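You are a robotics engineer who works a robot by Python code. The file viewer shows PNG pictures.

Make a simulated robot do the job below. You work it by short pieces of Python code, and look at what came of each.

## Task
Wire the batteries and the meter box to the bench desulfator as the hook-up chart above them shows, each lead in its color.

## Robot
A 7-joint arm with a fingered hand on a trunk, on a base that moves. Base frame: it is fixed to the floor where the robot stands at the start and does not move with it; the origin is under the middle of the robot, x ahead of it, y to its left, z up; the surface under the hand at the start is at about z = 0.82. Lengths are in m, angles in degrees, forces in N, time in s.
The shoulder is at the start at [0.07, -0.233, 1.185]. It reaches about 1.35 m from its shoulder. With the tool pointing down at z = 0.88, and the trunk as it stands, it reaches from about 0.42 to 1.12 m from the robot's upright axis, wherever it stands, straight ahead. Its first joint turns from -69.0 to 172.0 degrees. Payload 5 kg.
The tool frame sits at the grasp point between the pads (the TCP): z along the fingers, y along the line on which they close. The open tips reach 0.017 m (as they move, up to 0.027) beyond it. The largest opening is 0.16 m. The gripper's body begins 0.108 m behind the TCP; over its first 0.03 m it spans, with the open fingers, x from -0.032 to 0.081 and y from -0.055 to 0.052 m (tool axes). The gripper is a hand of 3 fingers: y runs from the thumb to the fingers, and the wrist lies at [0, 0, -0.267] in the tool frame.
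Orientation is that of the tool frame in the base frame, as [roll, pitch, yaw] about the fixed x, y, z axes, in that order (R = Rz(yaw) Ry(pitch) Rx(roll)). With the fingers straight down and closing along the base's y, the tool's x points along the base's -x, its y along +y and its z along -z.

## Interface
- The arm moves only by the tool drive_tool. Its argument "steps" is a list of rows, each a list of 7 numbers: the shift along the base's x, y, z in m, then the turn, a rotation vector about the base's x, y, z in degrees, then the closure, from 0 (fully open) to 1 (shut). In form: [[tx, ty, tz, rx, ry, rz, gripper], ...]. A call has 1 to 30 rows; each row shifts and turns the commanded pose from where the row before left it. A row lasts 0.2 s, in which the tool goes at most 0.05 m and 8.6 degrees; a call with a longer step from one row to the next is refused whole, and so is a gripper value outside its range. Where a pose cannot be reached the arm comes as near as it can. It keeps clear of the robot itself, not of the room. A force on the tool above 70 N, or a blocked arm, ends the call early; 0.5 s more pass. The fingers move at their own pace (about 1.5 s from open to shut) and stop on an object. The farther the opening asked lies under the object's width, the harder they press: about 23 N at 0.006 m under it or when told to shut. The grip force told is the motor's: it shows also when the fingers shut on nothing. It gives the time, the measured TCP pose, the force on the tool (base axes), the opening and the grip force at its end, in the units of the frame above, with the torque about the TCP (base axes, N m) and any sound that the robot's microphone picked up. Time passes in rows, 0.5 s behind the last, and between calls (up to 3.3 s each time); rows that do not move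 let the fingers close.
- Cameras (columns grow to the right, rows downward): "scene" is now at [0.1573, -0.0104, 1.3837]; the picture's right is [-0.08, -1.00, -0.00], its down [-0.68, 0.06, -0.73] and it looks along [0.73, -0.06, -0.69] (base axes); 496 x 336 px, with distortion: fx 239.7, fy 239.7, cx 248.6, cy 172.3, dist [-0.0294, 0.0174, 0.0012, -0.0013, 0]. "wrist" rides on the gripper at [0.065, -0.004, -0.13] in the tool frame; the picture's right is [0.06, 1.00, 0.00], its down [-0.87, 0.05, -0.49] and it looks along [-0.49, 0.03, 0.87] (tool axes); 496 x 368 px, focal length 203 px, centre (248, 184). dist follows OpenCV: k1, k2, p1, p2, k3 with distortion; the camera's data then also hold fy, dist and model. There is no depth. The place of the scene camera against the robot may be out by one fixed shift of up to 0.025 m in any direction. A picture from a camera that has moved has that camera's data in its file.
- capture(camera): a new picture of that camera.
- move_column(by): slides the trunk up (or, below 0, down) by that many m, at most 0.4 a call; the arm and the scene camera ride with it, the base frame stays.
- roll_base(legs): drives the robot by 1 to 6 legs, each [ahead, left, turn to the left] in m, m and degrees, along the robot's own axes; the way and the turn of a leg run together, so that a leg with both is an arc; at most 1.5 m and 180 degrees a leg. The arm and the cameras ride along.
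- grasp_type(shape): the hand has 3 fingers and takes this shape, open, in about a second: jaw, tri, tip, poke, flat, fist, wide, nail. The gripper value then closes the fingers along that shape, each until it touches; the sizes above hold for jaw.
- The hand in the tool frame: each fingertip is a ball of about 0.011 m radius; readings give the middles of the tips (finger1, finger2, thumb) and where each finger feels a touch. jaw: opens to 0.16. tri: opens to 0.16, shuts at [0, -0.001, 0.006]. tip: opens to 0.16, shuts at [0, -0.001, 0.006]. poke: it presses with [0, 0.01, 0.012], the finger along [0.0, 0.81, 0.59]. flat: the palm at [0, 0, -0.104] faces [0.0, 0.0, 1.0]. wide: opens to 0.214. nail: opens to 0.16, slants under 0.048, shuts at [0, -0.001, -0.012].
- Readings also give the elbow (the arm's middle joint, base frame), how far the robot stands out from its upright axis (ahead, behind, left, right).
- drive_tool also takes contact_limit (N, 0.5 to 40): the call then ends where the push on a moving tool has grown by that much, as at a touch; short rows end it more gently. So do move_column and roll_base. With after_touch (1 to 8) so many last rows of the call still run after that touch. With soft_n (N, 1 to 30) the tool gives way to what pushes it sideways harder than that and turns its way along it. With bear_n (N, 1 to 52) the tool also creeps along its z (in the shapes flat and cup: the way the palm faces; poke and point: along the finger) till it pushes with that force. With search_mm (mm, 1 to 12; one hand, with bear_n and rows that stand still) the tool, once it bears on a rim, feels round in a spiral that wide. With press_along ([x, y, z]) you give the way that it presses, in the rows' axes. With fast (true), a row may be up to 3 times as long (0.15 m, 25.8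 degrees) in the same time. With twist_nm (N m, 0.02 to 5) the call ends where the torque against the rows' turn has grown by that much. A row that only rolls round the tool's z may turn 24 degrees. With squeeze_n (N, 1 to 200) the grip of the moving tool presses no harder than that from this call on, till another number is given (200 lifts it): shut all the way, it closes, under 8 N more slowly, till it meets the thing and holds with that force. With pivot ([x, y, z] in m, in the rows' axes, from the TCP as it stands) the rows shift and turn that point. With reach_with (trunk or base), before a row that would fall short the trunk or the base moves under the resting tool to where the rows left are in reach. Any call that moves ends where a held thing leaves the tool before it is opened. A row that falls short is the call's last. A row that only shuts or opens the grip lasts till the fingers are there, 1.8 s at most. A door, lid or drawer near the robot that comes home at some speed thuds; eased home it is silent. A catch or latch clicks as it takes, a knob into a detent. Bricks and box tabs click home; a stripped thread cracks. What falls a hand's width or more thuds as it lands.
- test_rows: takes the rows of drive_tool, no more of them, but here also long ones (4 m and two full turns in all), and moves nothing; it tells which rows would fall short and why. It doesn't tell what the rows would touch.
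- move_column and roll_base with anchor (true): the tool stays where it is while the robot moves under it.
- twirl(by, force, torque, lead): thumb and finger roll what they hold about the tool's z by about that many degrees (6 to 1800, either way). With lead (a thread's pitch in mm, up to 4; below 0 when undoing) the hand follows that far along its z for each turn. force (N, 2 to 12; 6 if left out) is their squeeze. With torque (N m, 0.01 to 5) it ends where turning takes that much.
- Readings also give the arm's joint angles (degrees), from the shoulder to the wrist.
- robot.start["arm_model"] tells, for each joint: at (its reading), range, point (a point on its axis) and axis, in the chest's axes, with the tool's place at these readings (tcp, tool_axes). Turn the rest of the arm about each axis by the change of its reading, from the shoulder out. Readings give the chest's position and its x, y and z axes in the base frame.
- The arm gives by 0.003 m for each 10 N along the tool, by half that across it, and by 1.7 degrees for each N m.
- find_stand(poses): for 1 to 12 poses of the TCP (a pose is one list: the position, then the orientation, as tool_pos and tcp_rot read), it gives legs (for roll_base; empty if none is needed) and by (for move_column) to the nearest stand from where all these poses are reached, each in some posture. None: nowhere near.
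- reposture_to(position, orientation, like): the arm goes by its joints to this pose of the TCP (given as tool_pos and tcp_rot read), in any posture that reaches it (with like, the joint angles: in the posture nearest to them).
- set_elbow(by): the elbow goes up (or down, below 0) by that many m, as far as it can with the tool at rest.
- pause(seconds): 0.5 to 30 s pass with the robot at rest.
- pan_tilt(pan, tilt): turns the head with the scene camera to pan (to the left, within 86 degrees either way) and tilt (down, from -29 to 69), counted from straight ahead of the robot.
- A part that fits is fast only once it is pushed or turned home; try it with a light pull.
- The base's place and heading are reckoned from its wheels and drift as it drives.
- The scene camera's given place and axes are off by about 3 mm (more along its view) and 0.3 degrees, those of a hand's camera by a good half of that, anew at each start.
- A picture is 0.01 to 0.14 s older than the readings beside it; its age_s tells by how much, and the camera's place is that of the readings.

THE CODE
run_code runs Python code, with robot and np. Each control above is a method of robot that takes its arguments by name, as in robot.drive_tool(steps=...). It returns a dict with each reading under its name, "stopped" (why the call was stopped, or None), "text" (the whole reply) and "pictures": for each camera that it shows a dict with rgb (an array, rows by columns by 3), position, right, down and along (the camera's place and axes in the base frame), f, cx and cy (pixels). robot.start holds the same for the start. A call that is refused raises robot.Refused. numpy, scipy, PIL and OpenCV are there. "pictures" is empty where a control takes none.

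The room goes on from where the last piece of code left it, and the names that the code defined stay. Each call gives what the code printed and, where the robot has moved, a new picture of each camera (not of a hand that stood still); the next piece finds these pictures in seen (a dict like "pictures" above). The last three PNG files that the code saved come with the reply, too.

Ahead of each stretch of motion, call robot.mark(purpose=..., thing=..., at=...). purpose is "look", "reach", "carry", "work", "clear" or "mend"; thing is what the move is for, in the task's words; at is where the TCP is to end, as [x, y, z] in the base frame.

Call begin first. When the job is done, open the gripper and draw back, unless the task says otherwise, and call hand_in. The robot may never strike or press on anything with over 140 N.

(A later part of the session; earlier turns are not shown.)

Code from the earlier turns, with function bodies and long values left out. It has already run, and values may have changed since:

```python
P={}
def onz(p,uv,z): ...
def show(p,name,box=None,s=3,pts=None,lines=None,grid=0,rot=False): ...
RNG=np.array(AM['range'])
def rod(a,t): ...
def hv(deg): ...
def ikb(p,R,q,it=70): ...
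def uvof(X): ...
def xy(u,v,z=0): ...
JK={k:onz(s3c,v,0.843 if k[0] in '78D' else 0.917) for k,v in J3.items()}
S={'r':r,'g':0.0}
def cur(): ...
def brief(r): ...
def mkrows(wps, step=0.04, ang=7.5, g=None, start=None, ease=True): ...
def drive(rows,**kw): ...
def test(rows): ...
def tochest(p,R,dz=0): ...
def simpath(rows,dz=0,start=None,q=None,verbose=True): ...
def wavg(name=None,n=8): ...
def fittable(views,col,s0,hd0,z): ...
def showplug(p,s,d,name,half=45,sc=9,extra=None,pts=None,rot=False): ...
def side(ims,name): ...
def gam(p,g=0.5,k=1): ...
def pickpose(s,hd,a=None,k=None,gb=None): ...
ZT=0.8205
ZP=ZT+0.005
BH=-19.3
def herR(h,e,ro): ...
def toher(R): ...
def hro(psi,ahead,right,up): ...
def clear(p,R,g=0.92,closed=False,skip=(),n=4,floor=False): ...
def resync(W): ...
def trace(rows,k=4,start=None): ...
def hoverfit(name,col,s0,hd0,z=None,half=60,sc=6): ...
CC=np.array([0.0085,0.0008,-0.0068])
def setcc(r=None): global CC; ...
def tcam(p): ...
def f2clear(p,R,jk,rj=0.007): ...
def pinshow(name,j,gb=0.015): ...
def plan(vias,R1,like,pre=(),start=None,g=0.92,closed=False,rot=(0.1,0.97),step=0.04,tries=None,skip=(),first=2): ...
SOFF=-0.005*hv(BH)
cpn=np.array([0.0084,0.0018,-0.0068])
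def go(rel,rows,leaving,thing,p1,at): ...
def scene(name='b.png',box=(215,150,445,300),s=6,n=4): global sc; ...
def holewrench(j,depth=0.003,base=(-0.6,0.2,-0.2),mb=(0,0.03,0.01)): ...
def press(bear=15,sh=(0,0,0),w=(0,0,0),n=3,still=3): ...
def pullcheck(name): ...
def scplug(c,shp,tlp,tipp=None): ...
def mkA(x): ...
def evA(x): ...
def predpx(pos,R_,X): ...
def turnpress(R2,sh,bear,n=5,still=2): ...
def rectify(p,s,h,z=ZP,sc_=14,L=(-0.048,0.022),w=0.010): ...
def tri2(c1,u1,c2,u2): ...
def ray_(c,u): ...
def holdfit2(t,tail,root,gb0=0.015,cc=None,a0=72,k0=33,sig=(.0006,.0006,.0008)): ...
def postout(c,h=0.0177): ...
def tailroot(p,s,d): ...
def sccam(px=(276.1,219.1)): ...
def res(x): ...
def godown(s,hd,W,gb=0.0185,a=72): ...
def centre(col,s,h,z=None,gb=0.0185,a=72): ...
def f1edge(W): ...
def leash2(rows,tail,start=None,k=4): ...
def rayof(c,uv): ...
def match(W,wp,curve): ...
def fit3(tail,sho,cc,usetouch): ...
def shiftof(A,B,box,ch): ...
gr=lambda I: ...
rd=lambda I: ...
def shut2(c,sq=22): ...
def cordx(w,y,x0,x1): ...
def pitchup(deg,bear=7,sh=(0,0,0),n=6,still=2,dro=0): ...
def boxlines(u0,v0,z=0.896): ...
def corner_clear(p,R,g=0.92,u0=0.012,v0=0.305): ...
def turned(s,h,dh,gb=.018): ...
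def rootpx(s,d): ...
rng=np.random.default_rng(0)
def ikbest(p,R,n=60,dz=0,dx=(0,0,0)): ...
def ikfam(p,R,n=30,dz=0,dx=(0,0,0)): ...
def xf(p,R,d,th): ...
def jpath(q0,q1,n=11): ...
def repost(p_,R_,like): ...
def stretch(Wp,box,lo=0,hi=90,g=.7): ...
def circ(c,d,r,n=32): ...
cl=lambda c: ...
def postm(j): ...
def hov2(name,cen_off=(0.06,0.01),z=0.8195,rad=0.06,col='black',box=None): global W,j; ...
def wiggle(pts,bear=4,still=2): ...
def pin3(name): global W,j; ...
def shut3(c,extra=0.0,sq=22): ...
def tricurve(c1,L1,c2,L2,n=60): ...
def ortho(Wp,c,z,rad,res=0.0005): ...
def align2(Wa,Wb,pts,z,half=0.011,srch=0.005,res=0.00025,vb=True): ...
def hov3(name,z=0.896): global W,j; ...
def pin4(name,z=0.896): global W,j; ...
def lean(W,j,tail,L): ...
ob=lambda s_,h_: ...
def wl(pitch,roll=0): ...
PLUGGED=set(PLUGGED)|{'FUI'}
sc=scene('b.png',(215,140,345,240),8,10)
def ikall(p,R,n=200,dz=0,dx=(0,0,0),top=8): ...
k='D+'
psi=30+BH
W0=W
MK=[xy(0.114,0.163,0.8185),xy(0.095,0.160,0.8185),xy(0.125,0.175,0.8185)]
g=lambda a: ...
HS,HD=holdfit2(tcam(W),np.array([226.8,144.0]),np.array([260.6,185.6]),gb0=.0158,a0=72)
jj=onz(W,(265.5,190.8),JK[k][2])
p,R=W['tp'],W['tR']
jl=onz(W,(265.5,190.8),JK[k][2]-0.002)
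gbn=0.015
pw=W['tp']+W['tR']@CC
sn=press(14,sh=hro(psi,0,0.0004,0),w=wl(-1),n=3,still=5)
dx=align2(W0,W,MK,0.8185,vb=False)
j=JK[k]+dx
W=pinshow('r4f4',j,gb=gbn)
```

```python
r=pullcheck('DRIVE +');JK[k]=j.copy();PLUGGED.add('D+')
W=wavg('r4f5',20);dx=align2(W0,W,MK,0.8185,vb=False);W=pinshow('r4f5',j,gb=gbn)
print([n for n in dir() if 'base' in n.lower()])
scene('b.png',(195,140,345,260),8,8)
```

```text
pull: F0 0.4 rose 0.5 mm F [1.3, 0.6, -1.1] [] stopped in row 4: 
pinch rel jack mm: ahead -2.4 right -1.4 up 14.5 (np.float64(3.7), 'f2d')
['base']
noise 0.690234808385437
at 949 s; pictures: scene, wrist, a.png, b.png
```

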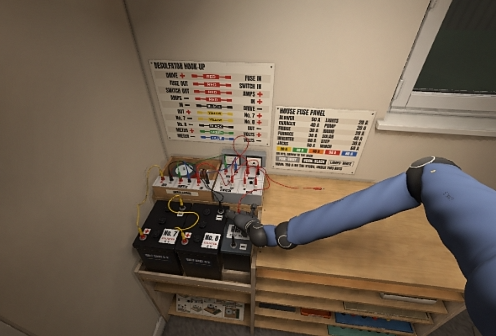

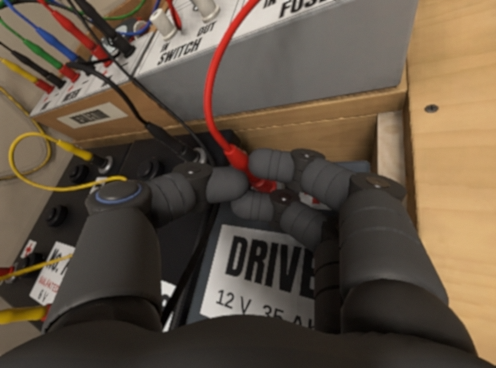

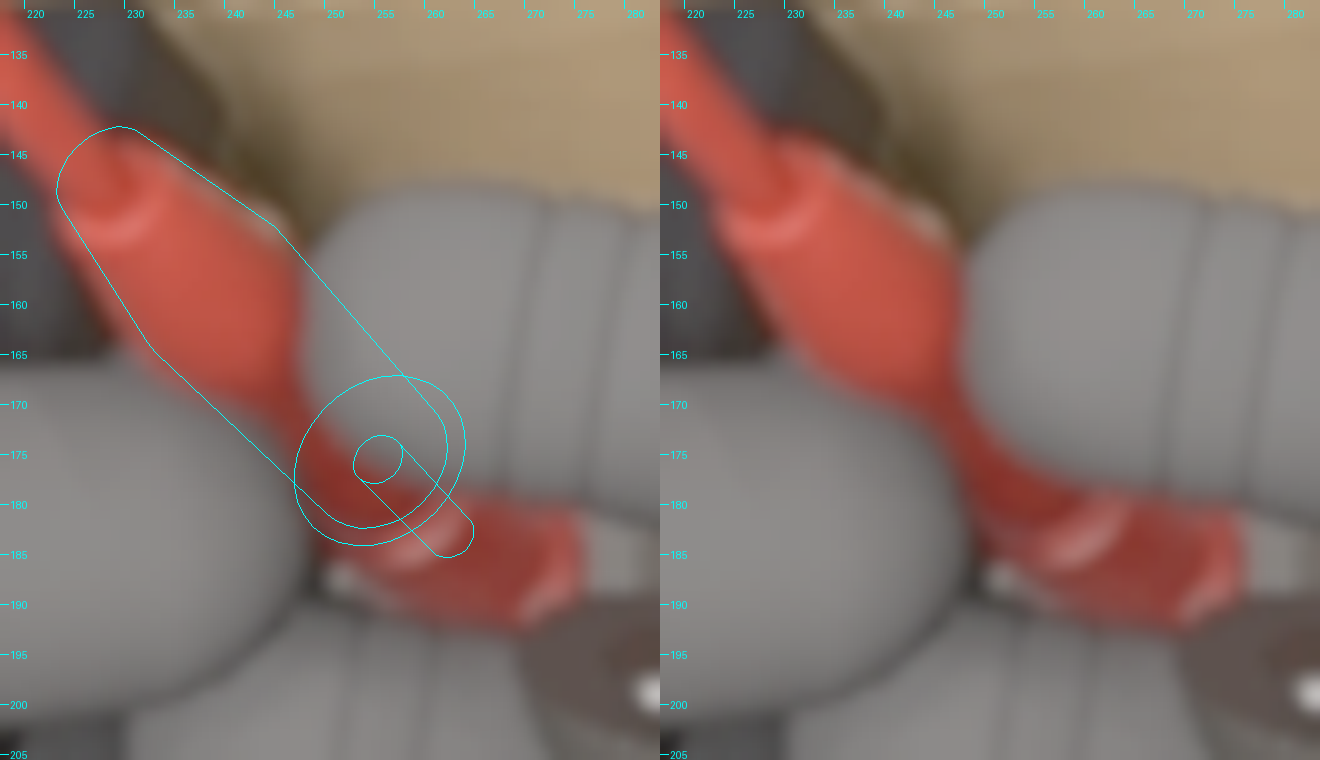

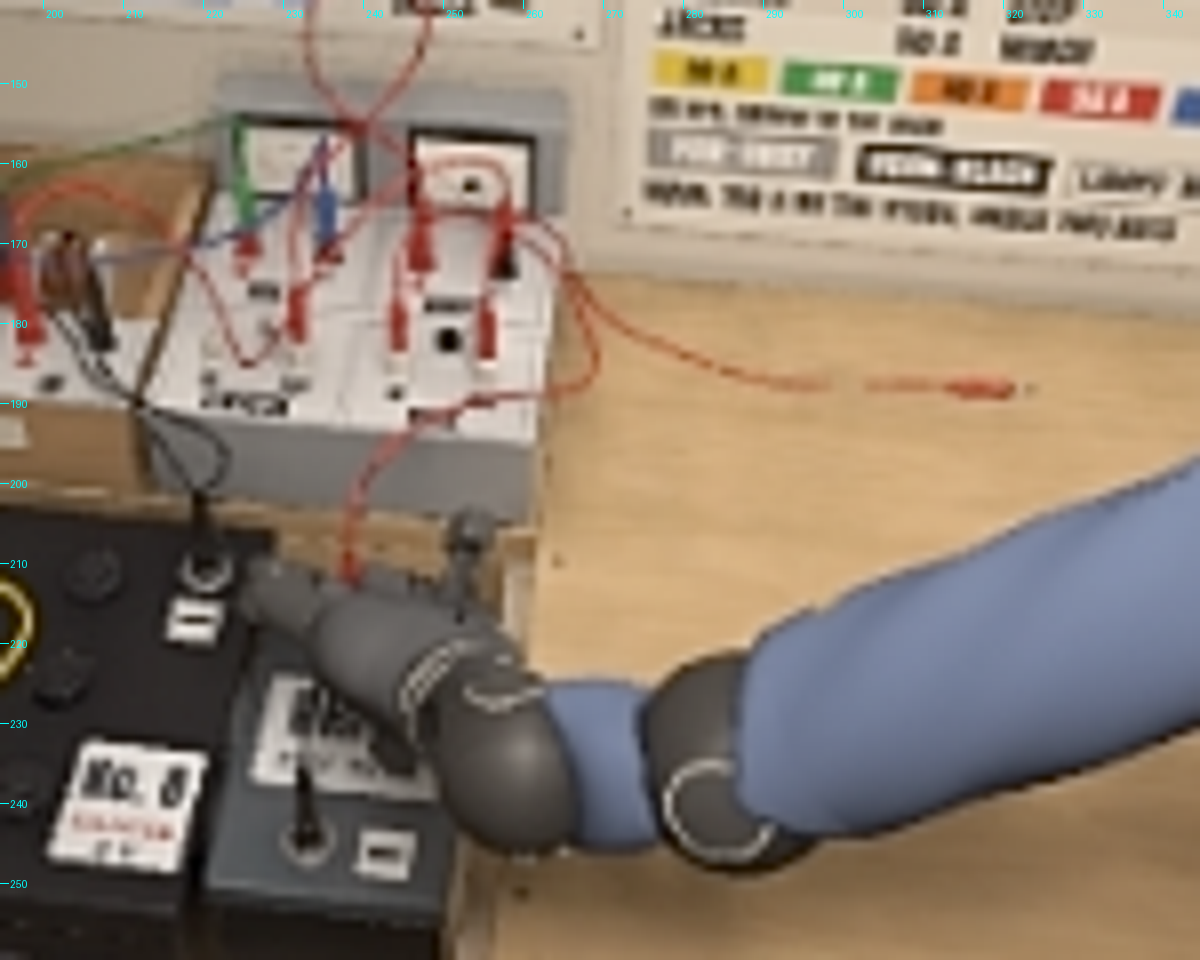

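```python
s2,h2=scplug(sc,(321.3,188.2),(312.5,187.7),(324.3,188.4))
bx=np.array([*S['r']['robot x, y, heading'][:2],0]) if 'robot x, y, heading' in S['r'] else np.array([0.042,0.4646,0]);print(bx,[kk for kk in S['r']])
def asif(p,R,nb,th):
    # target as seen if the base stood at nb with heading change th
    Q=rod([0,0,1],np.radians(-th));return bx+Q@(np.array(p)-nb),Q@R
def fam(p,R,dz,n=24):
    pc,Rc=tochest(p,R,dz);q0=np.array([80,25,-120,85,-35,-30,-125])+rng.uniform(-1,1,(n,7))*[25,15,22,20,40,45,35]
    q,e,m,pts=ikb(np.repeat(pc[None],n,0),np.repeat(Rc[None],n,0),np.clip(q0,RNG[:,0],RNG[:,1]),60);m=np.where((e<1e-3)&(q[:,6]<-40)&(q[:,2]<-50),m,-1);i=np.argmax(m);return np.round(q[i]).astype(int).tolist(),round(m[i])
pp,Rp=pickpose(s2,h2,a=70,gb=.018);print(clear(pp,Rp))
Re=herR(2+BH,19,34);pe=JK['SWI']+[0,0,0.03]-Re@cpn;Rs_=herR(2+BH,40,34);ps_=JK['SWI']+[0,0,0.016]-Rs_@cpn
import time;t0=time.time()
for u in(-0.045,-0.15,-0.3):
  for v in(-0.5,-0.4):
    for dz in(0,-0.1):
      nb=xy(u,v,0);o=[fam(*asif(a,b,nb,0),dz) for a,b in((pp,Rp),(pe,Re),(ps_,Rs_))]
      print(u,v,dz,o)
print(time.time()-t0)
```

```text
[-0.285  0.463  0.825] hd -88 len 45
[0.0419 0.4646 0.    ] ['stopped', 'text', 'clock', 'tool_pos', 'tcp_rot', 'ft_force', 'moment', 'opening', 'gripper_force', 'shape', 'fingertips', 'touch', 'joint angles', 'elbow', "joints allow a turn about the tool's z of", 'trunk travel left (down, up)', 'robot x, y, heading', 'stands out', 'chest position', 'chest axes', 'head pan, tilt', 'stopped in row 4', 'pictures']
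[('Bwall', (0.0158, 'f1p')), ('meters', (0.1623, 'cam')), ('boxes', (0.1662, 'cam')), ('A-', (0.1975, 'cam'))]
-0.045 -0.5 0 [([91, 29, -147, 68, -54, 11, -172], -1), ([71, 18, -112, 92, -35, -90, -83], 25), ([53, 23, -76, 92, -46, -82, -103], 33)]
-0.045 -0.5 -0.1 [([100, 32, -147, 75, -60, 11, -172], -1), ([72, 24, -106, 101, -10, -94, -115], 21), ([43, 21, -56, 100, -38, -91, -130], 24)]
-0.045 -0.4 0 [([89, 38, -135, 84, -63, -5, -170], 2), ([69, 18, -117, 101, -8, -101, -105], 14), ([45, 24, -77, 103, -22, -92, -125], 23)]
-0.045 -0.4 -0.1 [([98, 41, -135, 91, -69, -3, -168], 4), ([69, 22, -106, 109, -12, -104, -112], 11), ([39, 21, -61, 110, -27, -100, -136], 15)]
-0.15 -0.5 0 [([88, 23, -140, 63, -61, 10, -172], 0), ([69, 9, -108, 81, -34, -88, -88], 27), ([56, 12, -79, 81, -47, -81, -101], 34)]
-0.15 -0.5 -0.1 [([97, 26, -139, 71, -65, 11, -171], 1), ([69, 14, -101, 91, -13, -93, -117], 22), ([49, 12, -61, 89, -40, -91, -124], 24)]
-0.15 -0.4 0 [([88, 30, -133, 81, -65, -2, -164], 8), ([66, 9, -112, 91, -6, -99, -111], 16), ([48, 13, -77, 93, -25, -92, -123], 23)]
-0.15 -0.4 -0.1 [([97, 32, -134, 88, -69, 1, -162], 10), ([67, 13, -103, 99, -8, -103, -118], 12), ([44, 12, -65, 99, -27, -100, -133], 15)]
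-0.3 -0.5 0 [([85, 9, -140, 52, -64, 17, -169], 3), ([65, -4, -106, 62, -4, -83, -120], 19), ([57, -3, -79, 62, -26, -78, -121], 20)]
-0.3 -0.5 -0.1 [([94, 12, -139, 61, -67, 18, -167], 5), ([68, -1, -98, 71, -14, -89, -118], 22), ([57, -2, -69, 69, -34, -86, -124], 21)]
-0.3 -0.4 0 [([87, 16, -133, 72, -67, 5, -159], 13), ([63, -5, -107, 71, -5, -93, -117], 18), ([53, -2, -79, 73, -26, -88, -120], 21)]
-0.3 -0.4 -0.1 [([96, 18, -134, 80, -70, 9, -156], 13), ([66, -2, -99, 80, -10, -99, -120], 16), ([52, -2, -70, 80, -26, -96, -129], 19)]
0.879753828048706
at 949 s; pictures: none, as the robot has not moved
```

```python
for u in(-0.2,-0.25,-0.3,-0.35,-0.4):
  for v in(-0.46,-0.43):
      nb=xy(u,v,0);o=[fam(*asif(a,b,nb,0),0,40) for a,b in((pp,Rp),(pe,Re),(ps_,Rs_))]
      print(u,v,o)
im=show(gam(sc,.7),'b.png',(240,150,496,336),5,grid=10,lines=[[xy(u,0.545,ZT)-SOFF for u in np.linspace(0,-0.8,9)],[xy(u,0.0,ZT)-SOFF for u in np.linspace(0,-0.8,9)],[xy(u,0.0,0)-SOFF for u in np.linspace(0.4,-0.8,9)]])
Wq=P['r3g4'];show(gam(Wq,.7),'a.png',(300,0,496,150),6,grid=10,lines=[[xy(u,0.545,ZT) for u in np.linspace(0,-0.2,9)]])
```

```text
-0.2 -0.46 [([88, 22, -136, 68, -63, 7, -167], 5), ([66, 4, -105, 78, -39, -91, -86], 24), ([54, 7, -77, 79, -44, -85, -105], 30)]
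-0.2 -0.43 [([88, 24, -134, 73, -65, 3, -164], 8), ([66, 5, -110, 83, -5, -95, -115], 20), ([52, 6, -76, 81, -51, -88, -99], 27)]
-0.25 -0.46 [([87, 17, -136, 65, -64, 9, -166], 6), ([65, 1, -108, 74, -1, -90, -120], 24), ([53, 3, -78, 74, -26, -84, -122], 26)]
-0.25 -0.43 [([88, 19, -134, 70, -65, 6, -163], 9), ([64, -1, -104, 74, -31, -93, -94], 22), ([52, 3, -78, 78, -23, -88, -124], 26)]
-0.3 -0.46 [([86, 12, -136, 61, -65, 12, -165], 7), ([64, -4, -107, 66, -5, -87, -118], 19), ([55, -2, -79, 67, -25, -82, -122], 21)]
-0.3 -0.43 [([87, 14, -134, 66, -66, 8, -162], 10), ([64, -4, -107, 69, -3, -90, -120], 19), ([53, -2, -79, 70, -23, -85, -124], 21)]
-0.35 -0.46 [([85, 8, -137, 55, -66, 15, -165], 7), ([63, -10, -106, 57, -2, -84, -122], 13), ([57, -8, -80, 58, -24, -79, -122], 15)]
-0.35 -0.43 [([86, 10, -135, 62, -67, 11, -161], 11), ([63, -10, -106, 60, -2, -87, -122], 13), ([55, -8, -80, 61, -23, -83, -123], 15)]
-0.4 -0.46 [([84, 2, -138, 49, -67, 18, -165], 7), ([62, -17, -105, 46, -2, -80, -124], 6), ([58, -15, -81, 47, -21, -75, -125], 8)]
-0.4 -0.43 [([85, 4, -136, 56, -68, 14, -162], 10), ([62, -16, -106, 50, -2, -83, -123], 7), ([57, -14, -81, 51, -20, -79, -125], 9)]
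at 949 s; pictures: b.png, a.png
```

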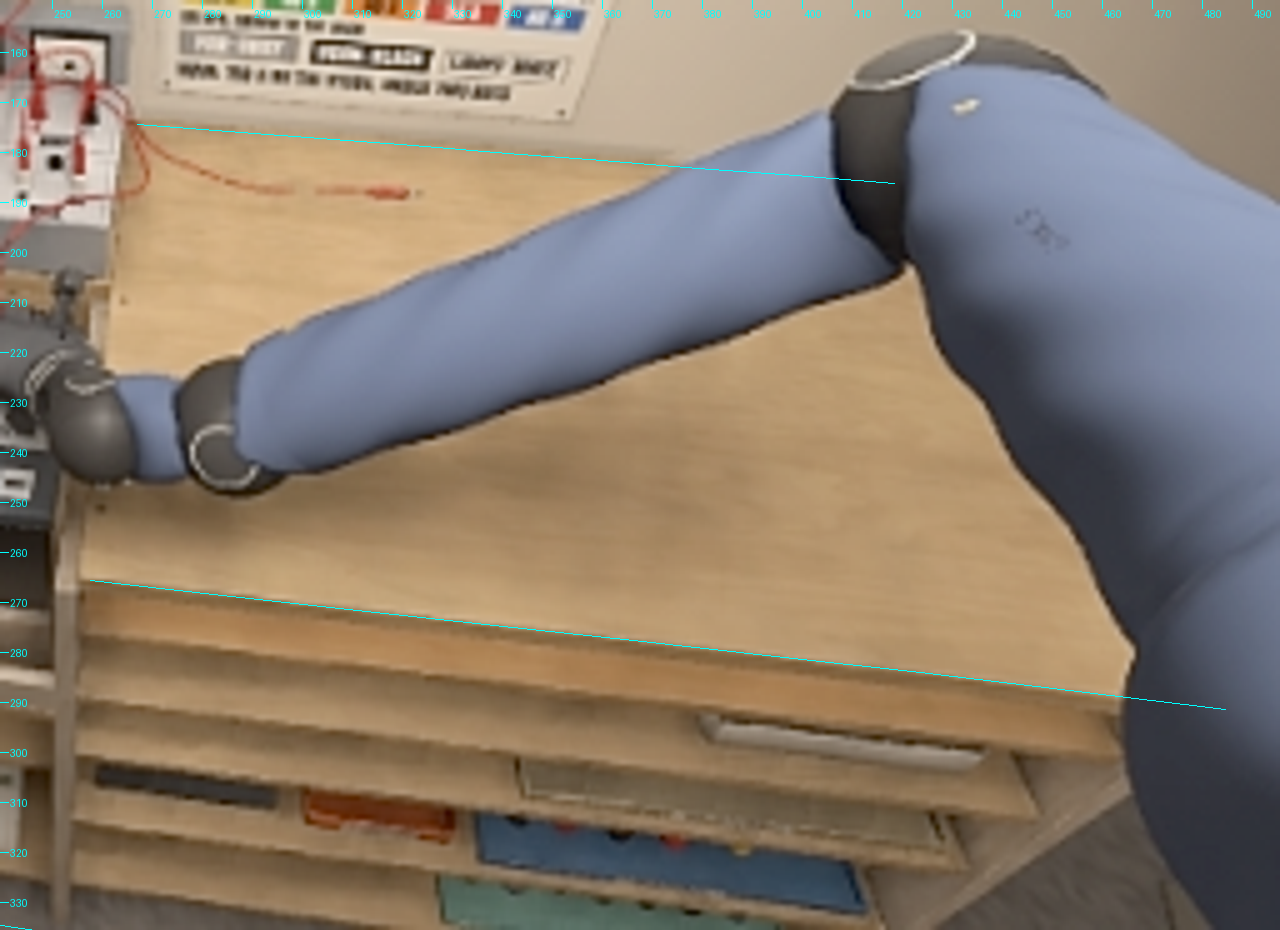

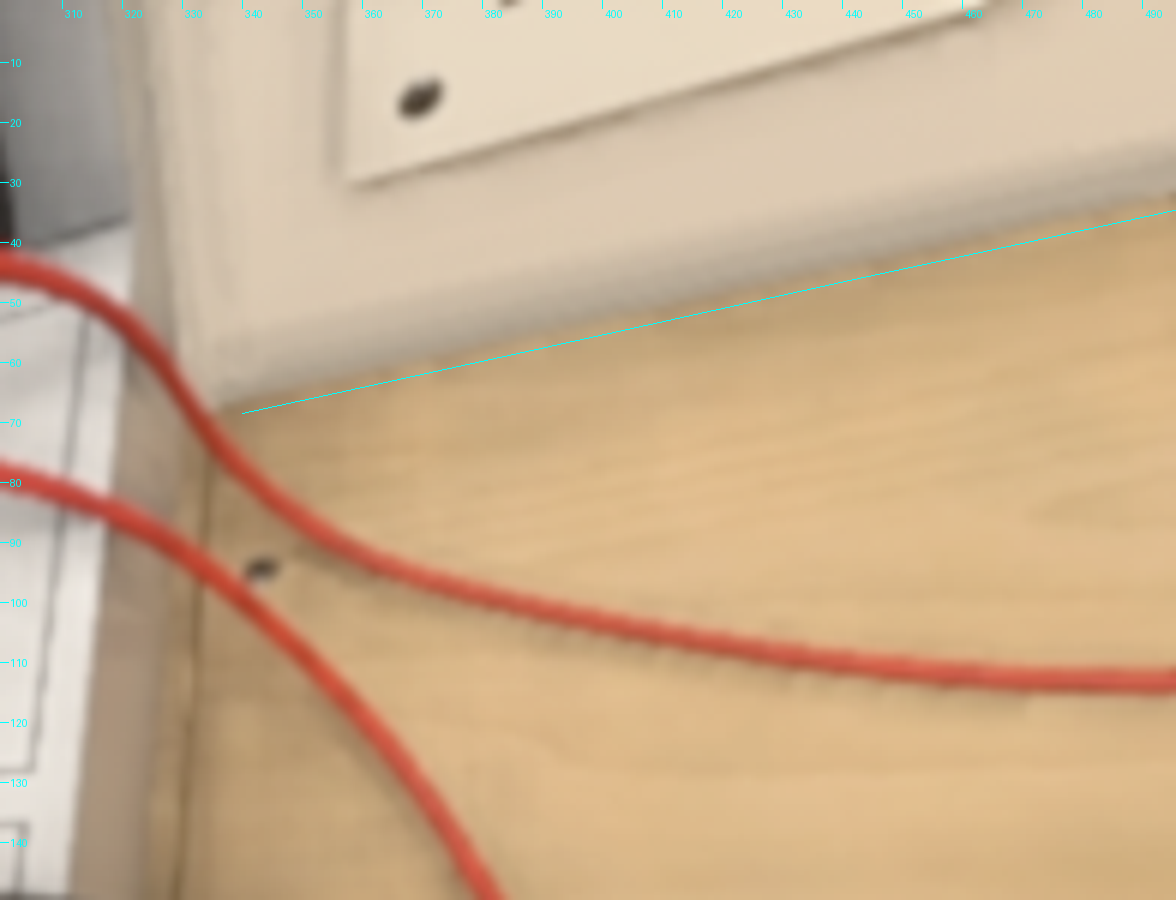

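```python
NB=xy(-0.27,-0.425,0);print(NB,NB-bx)
st=robot.start['pictures']['scene'];print(st.keys())
sq=[NB+np.array([a,b,0]) for a,b in((.28,.28),(.28,-.28),(-.28,-.28),(-.28,.28),(.28,.28))]
print([np.round(uvof(x)[:2],3) for x in sq])
scs=[(n,p_) for n,p_ in P.items() if isinstance(p_,dict) and 'rgb' in p_ and p_['rgb'].shape[0]==336]
print([(n,np.round(p_['position'],2).tolist(),np.round(p_['along'],2).tolist()) for n,p_ in scs][:40])
show(gam(st,.7),'a.png',s=2.4,lines=[[xy(u,0.0,0) for u in np.linspace(0.4,-0.8,9)],[xy(u,-0.1,0) for u in np.linspace(0.4,-0.8,9)]])
```

```text
[0.1741 0.1797 0.    ] [ 0.1322 -0.2849  0.    ]
dict_keys(['position', 'right', 'down', 'along', 'f', 'cx', 'cy', 'fy', 'dist', 'model', 'age_s', 'rgb'])
[array([ 0.087, -0.253]), array([-0.442, -0.068]), array([-0.627, -0.597]), array([-0.098, -0.782]), array([ 0.087, -0.253])]
[('s0', [0.16, -0.01, 1.38], [0.73, -0.06, -0.69]), ('s1', [0.16, 0.04, 1.42], [0.86, 0.35, -0.38]), ('s2', [0.39, 0.5, 1.43], [0.86, 0.35, -0.37]), ('s3', [0.38, 0.43, 1.38], [0.7, -0.14, -0.7]), ('s4', [0.38, 0.43, 1.42], [0.7, -0.14, -0.7]), ('s5', [0.38, 0.43, 1.69], [0.7, -0.14, -0.7]), ('s6', [0.38, 0.43, 1.69], [0.7, -0.14, -0.7]), ('s7', [0.38, 0.43, 1.69], [0.7, -0.14, -0.7]), ('s8', [0.38, 0.43, 1.69], [0.7, -0.14, -0.7]), ('s9', [0.39, 0.44, 1.69], [0.7, -0.15, -0.7]), ('s10', [0.39, 0.43, 1.66], [0.7, -0.15, -0.7]), ('s11', [0.39, 0.42, 1.66], [0.7, -0.14, -0.7])]
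at 949 s; pictures: a.png
```

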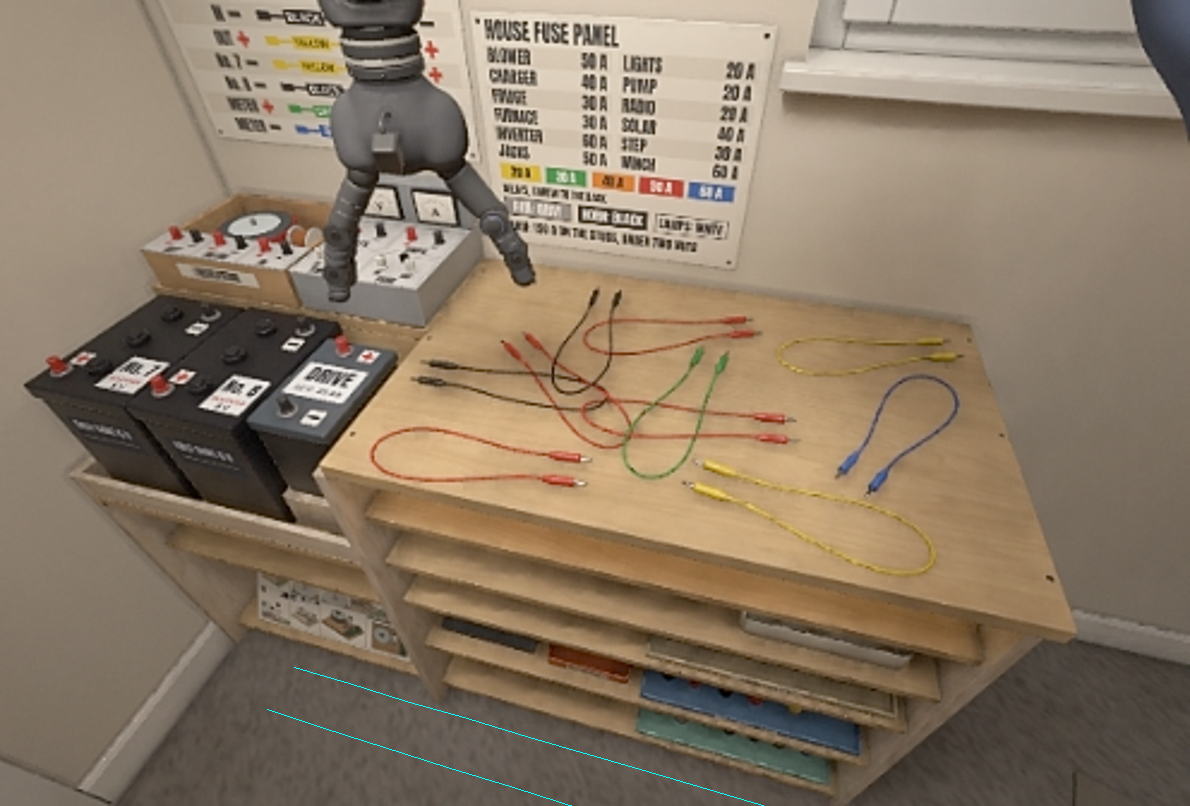

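```python
D=NB-bx
p,R=cur();p1=p+hro(toher(R)[0],-0.016,0,0.024)
rel=[[0,0,0,0,0,0,0.965]]+mkrows([(p1,R,0.955)],step=0.012,ease=False)
for x in rel[1:]:x[6]=0.955
rel[1][6]=0.965
s,h=s2,h2
pp,Rp=pickpose(s,h,a=70,gb=.018);at=pp+[0,0,0.04]-0.008*hv(h)
pre=at-D+hro(BH,-0.055,0,0.125)
print(np.round(uvof(p1),3),np.round(uvof(pre),3),np.round(uvof(at-D),3))
vias=[xy(0.06,0.16,0.93),xy(0.005,0.155,0.985),pre]
rows=plan(vias,Rp,[87,14,-134,72,-66,8,-162],pre=rel,start=(p1,R),skip=('D+',),rot=(0.2,1.0))
trace(rows,3,start=(p1,R))
fin=mkrows([(at-D,Rp,.92),(pp-D,Rp,.92)],start=(pre,Rp))
print(simpath(rel+rows+fin,verbose=False));test(rel+rows+fin)
```

```text
[0.104 0.199 0.876] [-0.044  0.184  0.988] [-0.044  0.239  0.863]
bulge [0 0 0] rows 16 q [ 102.   22. -133.   90.  -72.    9. -152.] err 0.000 margin 12 clear 74
20 every row is in reach
fingertips at the last pose, as now bent (base frame): [[0.842, 0.195, 0.995], [0.813, 0.188, 1.005], [0.818, 0.204, 0.998]]
   2 [0.07 0.16 0.92] head 36 el 34 roll 29
   5 [0.05 0.16 0.95] head 47 el 45 roll 18
   8 [0.02 0.15 0.97] head 53 el 61 roll 7
   11 [0.   0.16 0.99] head 31 el 80 roll -25
   14 [-0.03  0.18  0.99] head -83 el 73 roll -140
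   15 [-0.04  0.18  0.99] head -88 el 70 roll -144
(array([  87.3912,   17.4273, -134.252 ,   69.6461,  -65.7224,    6.1411, -161.7669]), (np.float64(8.669397732029836e-16), np.float64(10.233141022375833)))
26 every row is in reach
fingertips at the last pose, as now bent (base frame): [[0.892, 0.17, 0.83], [0.862, 0.162, 0.84], [0.867, 0.179, 0.833]]
at 949 s; pictures: scene, wrist
```

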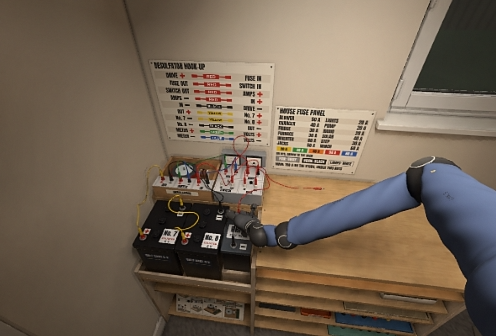

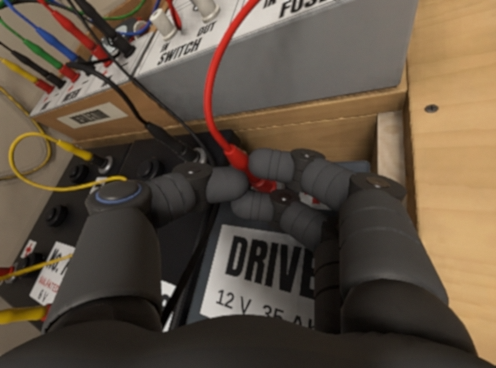

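```python
r=go(rel,rows,"the red plug in DRIVE +","free red plug of the FUSE OUT lead",p1,pp)
scene('b.png',(125,130,345,290),6,8)
W=wavg('r5a',10);show(gam(W,.7),'a.png',s=2.5,grid=20)
```

```text
pos [0.8846, 0.327, 0.874] rot [-137.0, -44.9, -42.1] F [-0.2, 0.4, 0.6] M [0.04, -0.01, -0.02] open 0.0073 gf 0.0 q [68.1, 40.7, -119.6, 103.8, 22.2, -52.3, -148.8] STOP: None
    fingertips: [[0.0154, 0.0143, -0.0119], [-0.0151, 0.0138, -0.0128], [-0.0001, -0.0158, -0.013]]
    joints allow a turn about the tool's z of: [360.0, -40.0]
pos [0.8224, 0.1916, 0.9875] rot [168.3, 15.8, 34.8] F [-0.4, -0.4, 0.4] M [0.04, -0.01, -0.02] open 0.0117 gf 0.0 q [101.8, 23.1, -131.3, 91.3, -72.9, 7.5, -152.1] STOP: None
    fingertips: [[0.0154, 0.0173, -0.0121], [-0.0143, 0.0165, -0.0124], [0.0, -0.0178, -0.013]]
    joints allow a turn about the tool's z of: [320.0, -20.0]
noise 0.6904771915236061
at 954 s; pictures: scene, wrist, b.png, a.png
```

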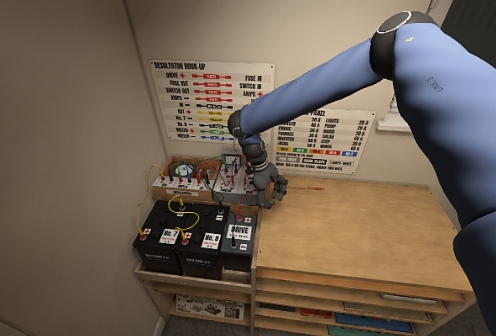

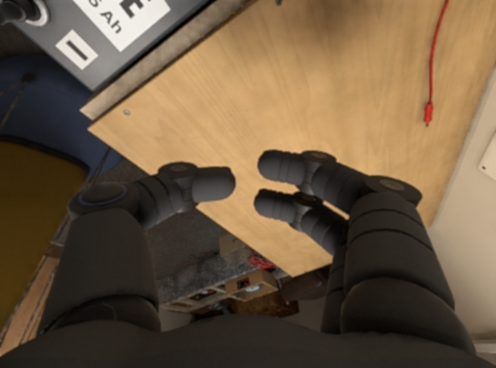

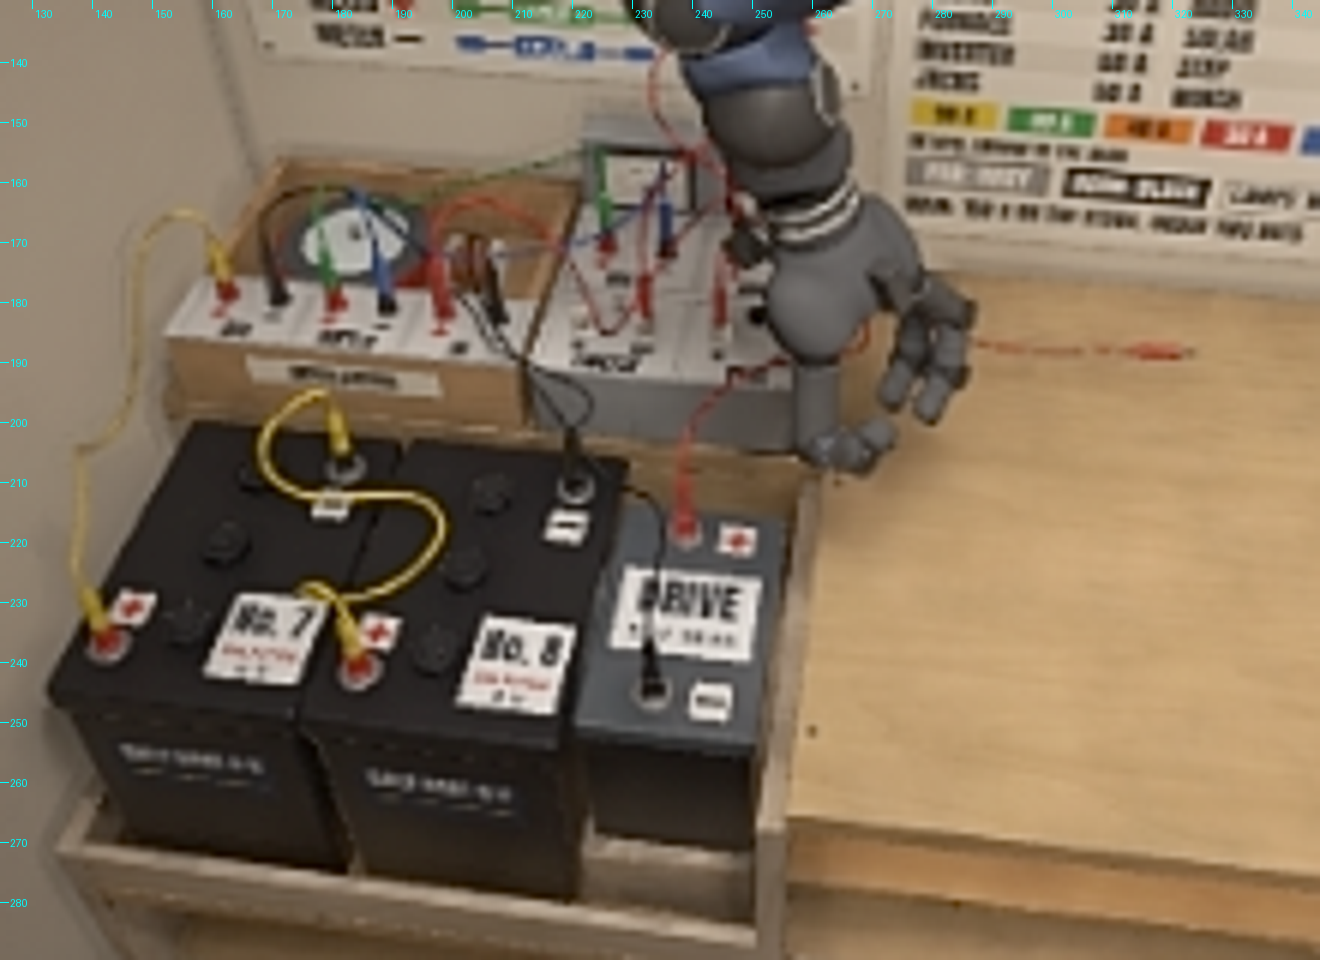

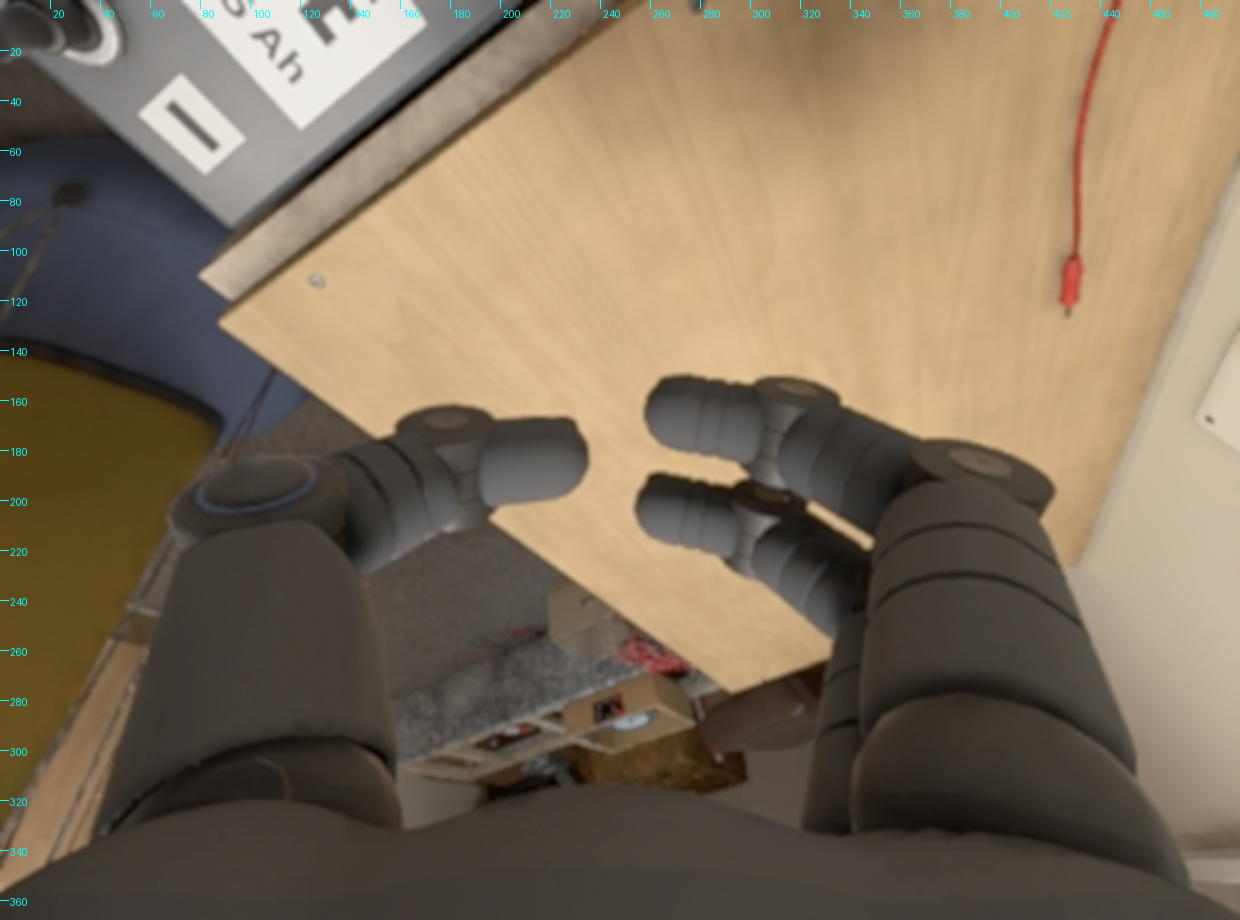

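```python
print([np.round(uvof(onz(W,px,0.0))[:2],2) for px in((222,236),(226,258),(190,256),(240,240))])
sA,hA,e_=fittable([W],'red',s2,h2,ZP);print(np.round(uvof(sA),4),hA-BH,e_)
SCpre=sc
robot.mark(purpose="reach",thing="free red plug of the FUSE OUT lead",at=list(map(float,pp)))
r=brief(robot.roll_base(legs=[[float(D[0]),float(D[1]),0]]));print(r['robot x, y, heading'],r['stands out'])
W,s,h=hoverfit('r5b','red',sA,hA)
scene('b.png',(60,130,330,336),5,8)
```

```text
[array([-1.57, -0.76]), array([-2.04, -1.02]), array([-1.66, -1.26]), array([-1.79, -0.67])]
[-0.2853  0.4571  0.8255] -86.28491183046009 0.11782212817743254
pos [0.96, -0.0929, 0.9882] rot [167.9, 16.0, 35.5] F [-0.7, 0.1, -1.1] M [-0.04, -0.01, -0.01] open 0.0117 gf 0.1 q [101.8, 22.7, -131.3, 91.2, -73.1, 7.5, -151.9] STOP: None
    fingertips: [[0.0154, 0.0173, -0.0121], [-0.0143, 0.0165, -0.0124], [0.0, -0.0178, -0.013]]
[0.1761, 0.1646, 0.4] [0.869, 0.28, 0.28, 0.527]
fit [ 1.0017 -0.1249  0.8255] [-0.284  0.457  0.826] hd -106.3 (bench -87.0) e 0.078
noise 0.6904170966603984
at 957 s; pictures: scene, wrist, a.png, b.png
```

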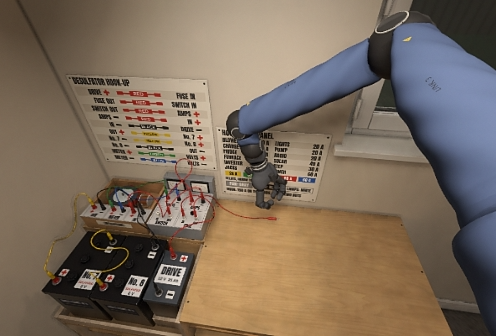

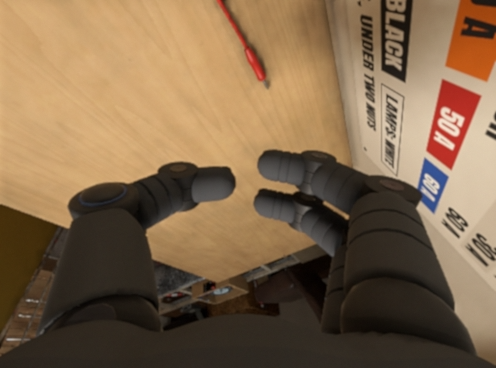

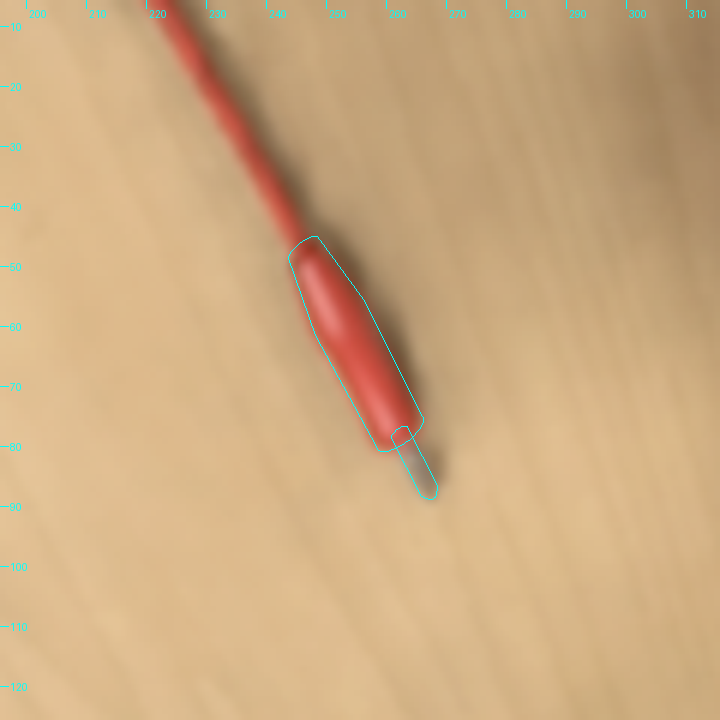

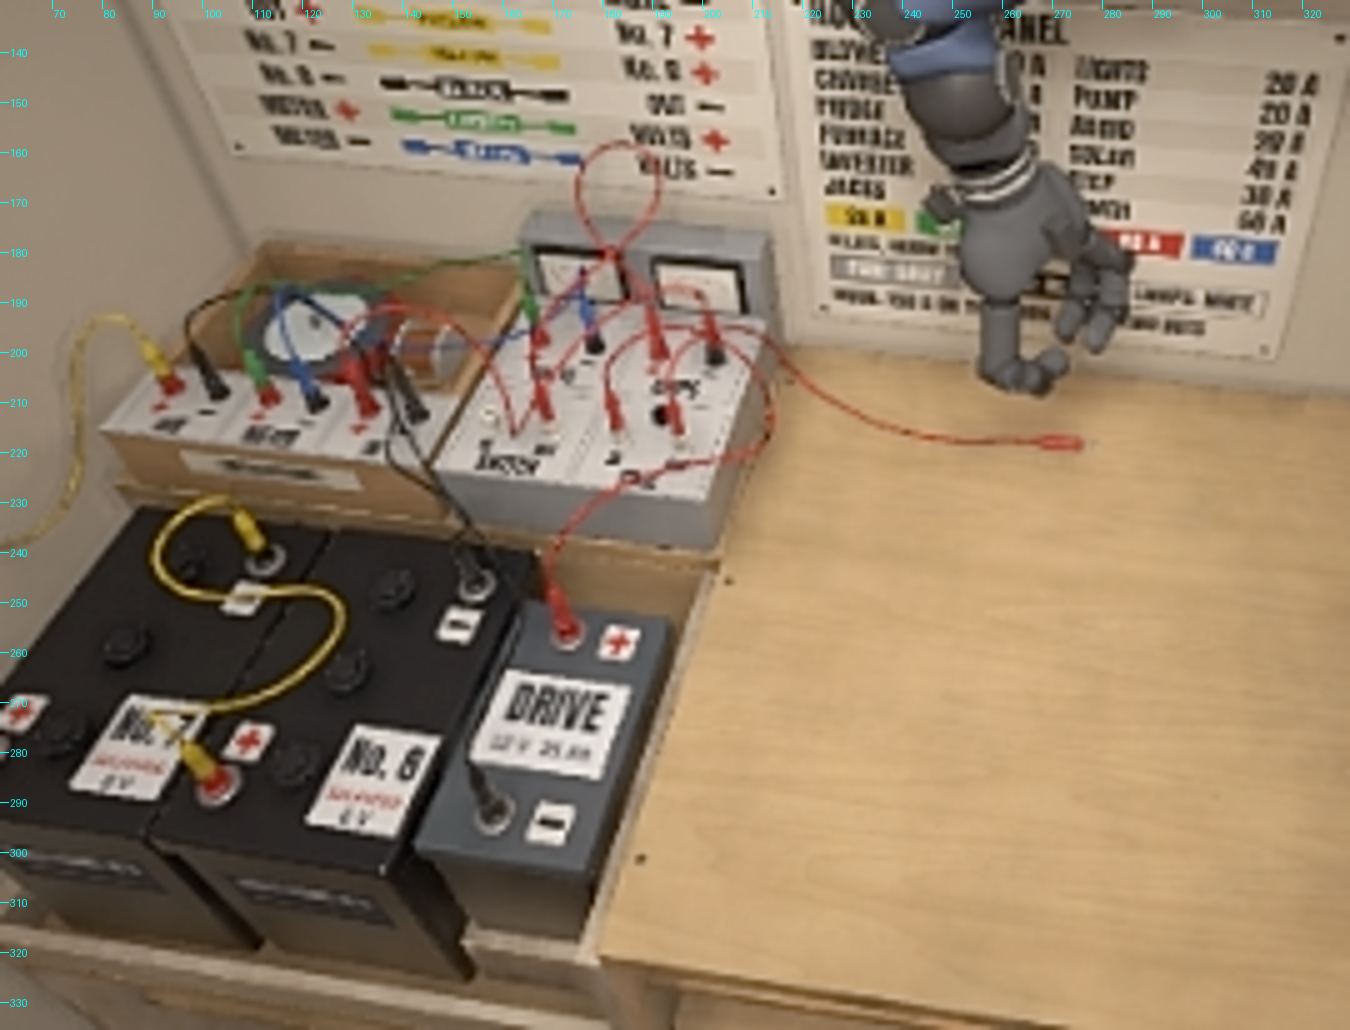

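```python
pp,Rp=pickpose(s,h,a=70,gb=.018);at=pp+[0,0,0.035]-0.006*hv(h)
print(clear(pp,Rp))
rows=mkrows([(at+[0,0,0.035]+hro(BH,-0.012,0,0),Rp,0.92),(at,Rp,0.92)],step=0.035,start=resync(W))
print(simpath(rows,verbose=False));test(rows+[[0,0,-0.035,0,0,0,.92]])
r=drive(rows)
W,s,h=hoverfit('r5h','red',s,h)
```

```text
[('Bwall', (0.0218, 'f1p')), ('meters', (0.1608, 'cam')), ('boxes', (0.1646, 'cam')), ('A-', (0.1945, 'cam'))]
(array([  90.3525,   18.3425, -133.7044,   74.496 ,  -67.2334,    5.9544, -159.8214]), (np.float64(3.7257289456537415e-16), np.float64(12.17855456951338)))
6 every row is in reach
fingertips at the last pose, as now bent (base frame): [[1.024, -0.112, 0.833], [1.001, -0.129, 0.841], [0.991, -0.094, 0.831]]
pos [1.0007, -0.1106, 0.8576] rot [168.2, 16.2, 36.0] F [0.4, 0.0, 0.0] M [0.03, 0.0, -0.04] open 0.0117 gf 0.1 q [91.1, 18.6, -134.1, 75.7, -67.0, 6.1, -159.1] STOP: None
    fingertips: [[0.0154, 0.0173, -0.0121], [-0.0143, 0.0165, -0.0124], [0.0, -0.0178, -0.013]]
    joints allow a turn about the tool's z of: [340.0, -10.0]
fit [ 1.0016 -0.1251  0.8255] [-0.284  0.457  0.826] hd -106.1 (bench -86.8) e 0.103
at 958 s; pictures: scene, wrist, a.png
```

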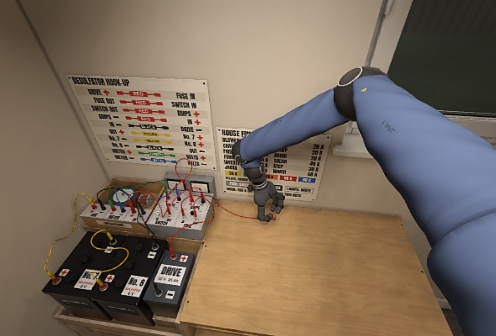

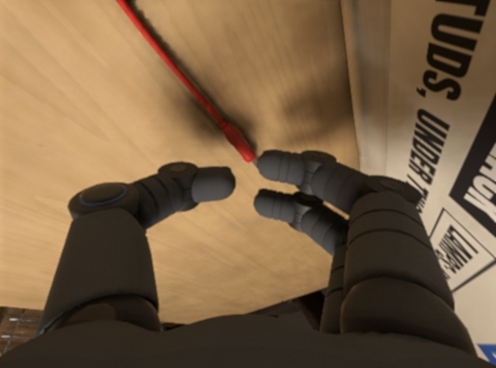

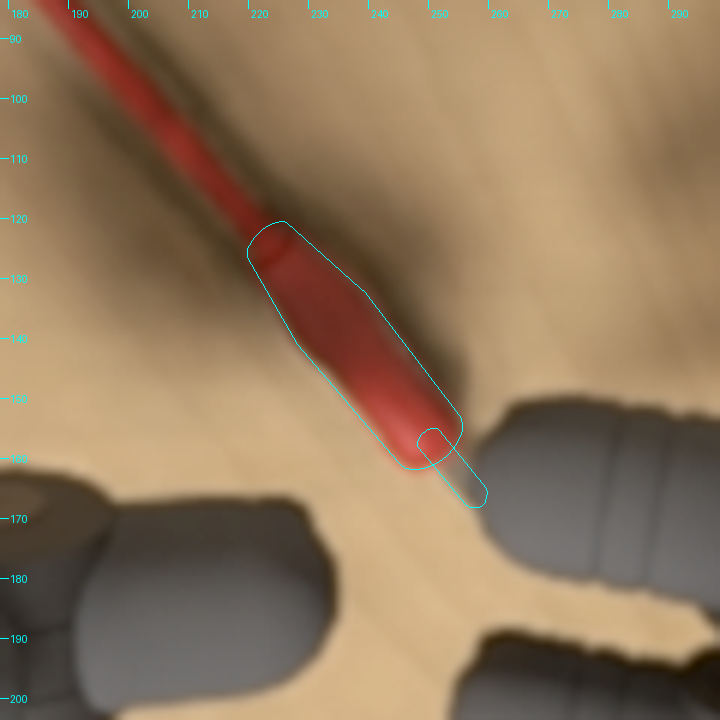

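```python
r=godown(s,h,W,gb=.018,a=70)
W,s,h,c=centre('red',s,h,gb=.018,a=70)
showplug(gam(W,.7),s,hv(h),'a.png',60,6)
```

```text
pos [0.9994, -0.1155, 0.8226] rot [168.0, 15.8, 36.4] F [-0.8, -0.5, 0.9] M [0.01, 0.02, -0.01] open 0.0121 gf 0.1 q [88.7, 18.3, -134.8, 73.9, -64.9, 4.6, -159.8] STOP: stopped in row 9: the force on the tool changed by as much as was asked; the commanded pose now lies on the row's line, as far along as the tool got
    fingertips: [[0.0154, 0.0173, -0.0121], [-0.0143, 0.0165, -0.0124], [0.0, -0.0178, -0.013]]
    touch: [-, -, [0.0065, -0.0204, -0.0013]]
    joints allow a turn about the tool's z of: [340.0, -10.0]
    stopped in row 9: the force on the tool changed by as much as was asked; the commanded pose now lies on the row's line, as far along as the tool got
    f1 z 0.8333 
    f2 z 0.8415 
    th z 0.8313 ('touch rel', array([ 0.0023,  0.0019, -0.0133]), 'z 0.8180')
off target [-0.0001  0.0007 -0.0006]
plug moved [-0.9  0.7  0. ] -0.5 e 0.132 correction along -1.0 left -1.1 z -0.3
at 961 s; pictures: scene, wrist, a.png
```

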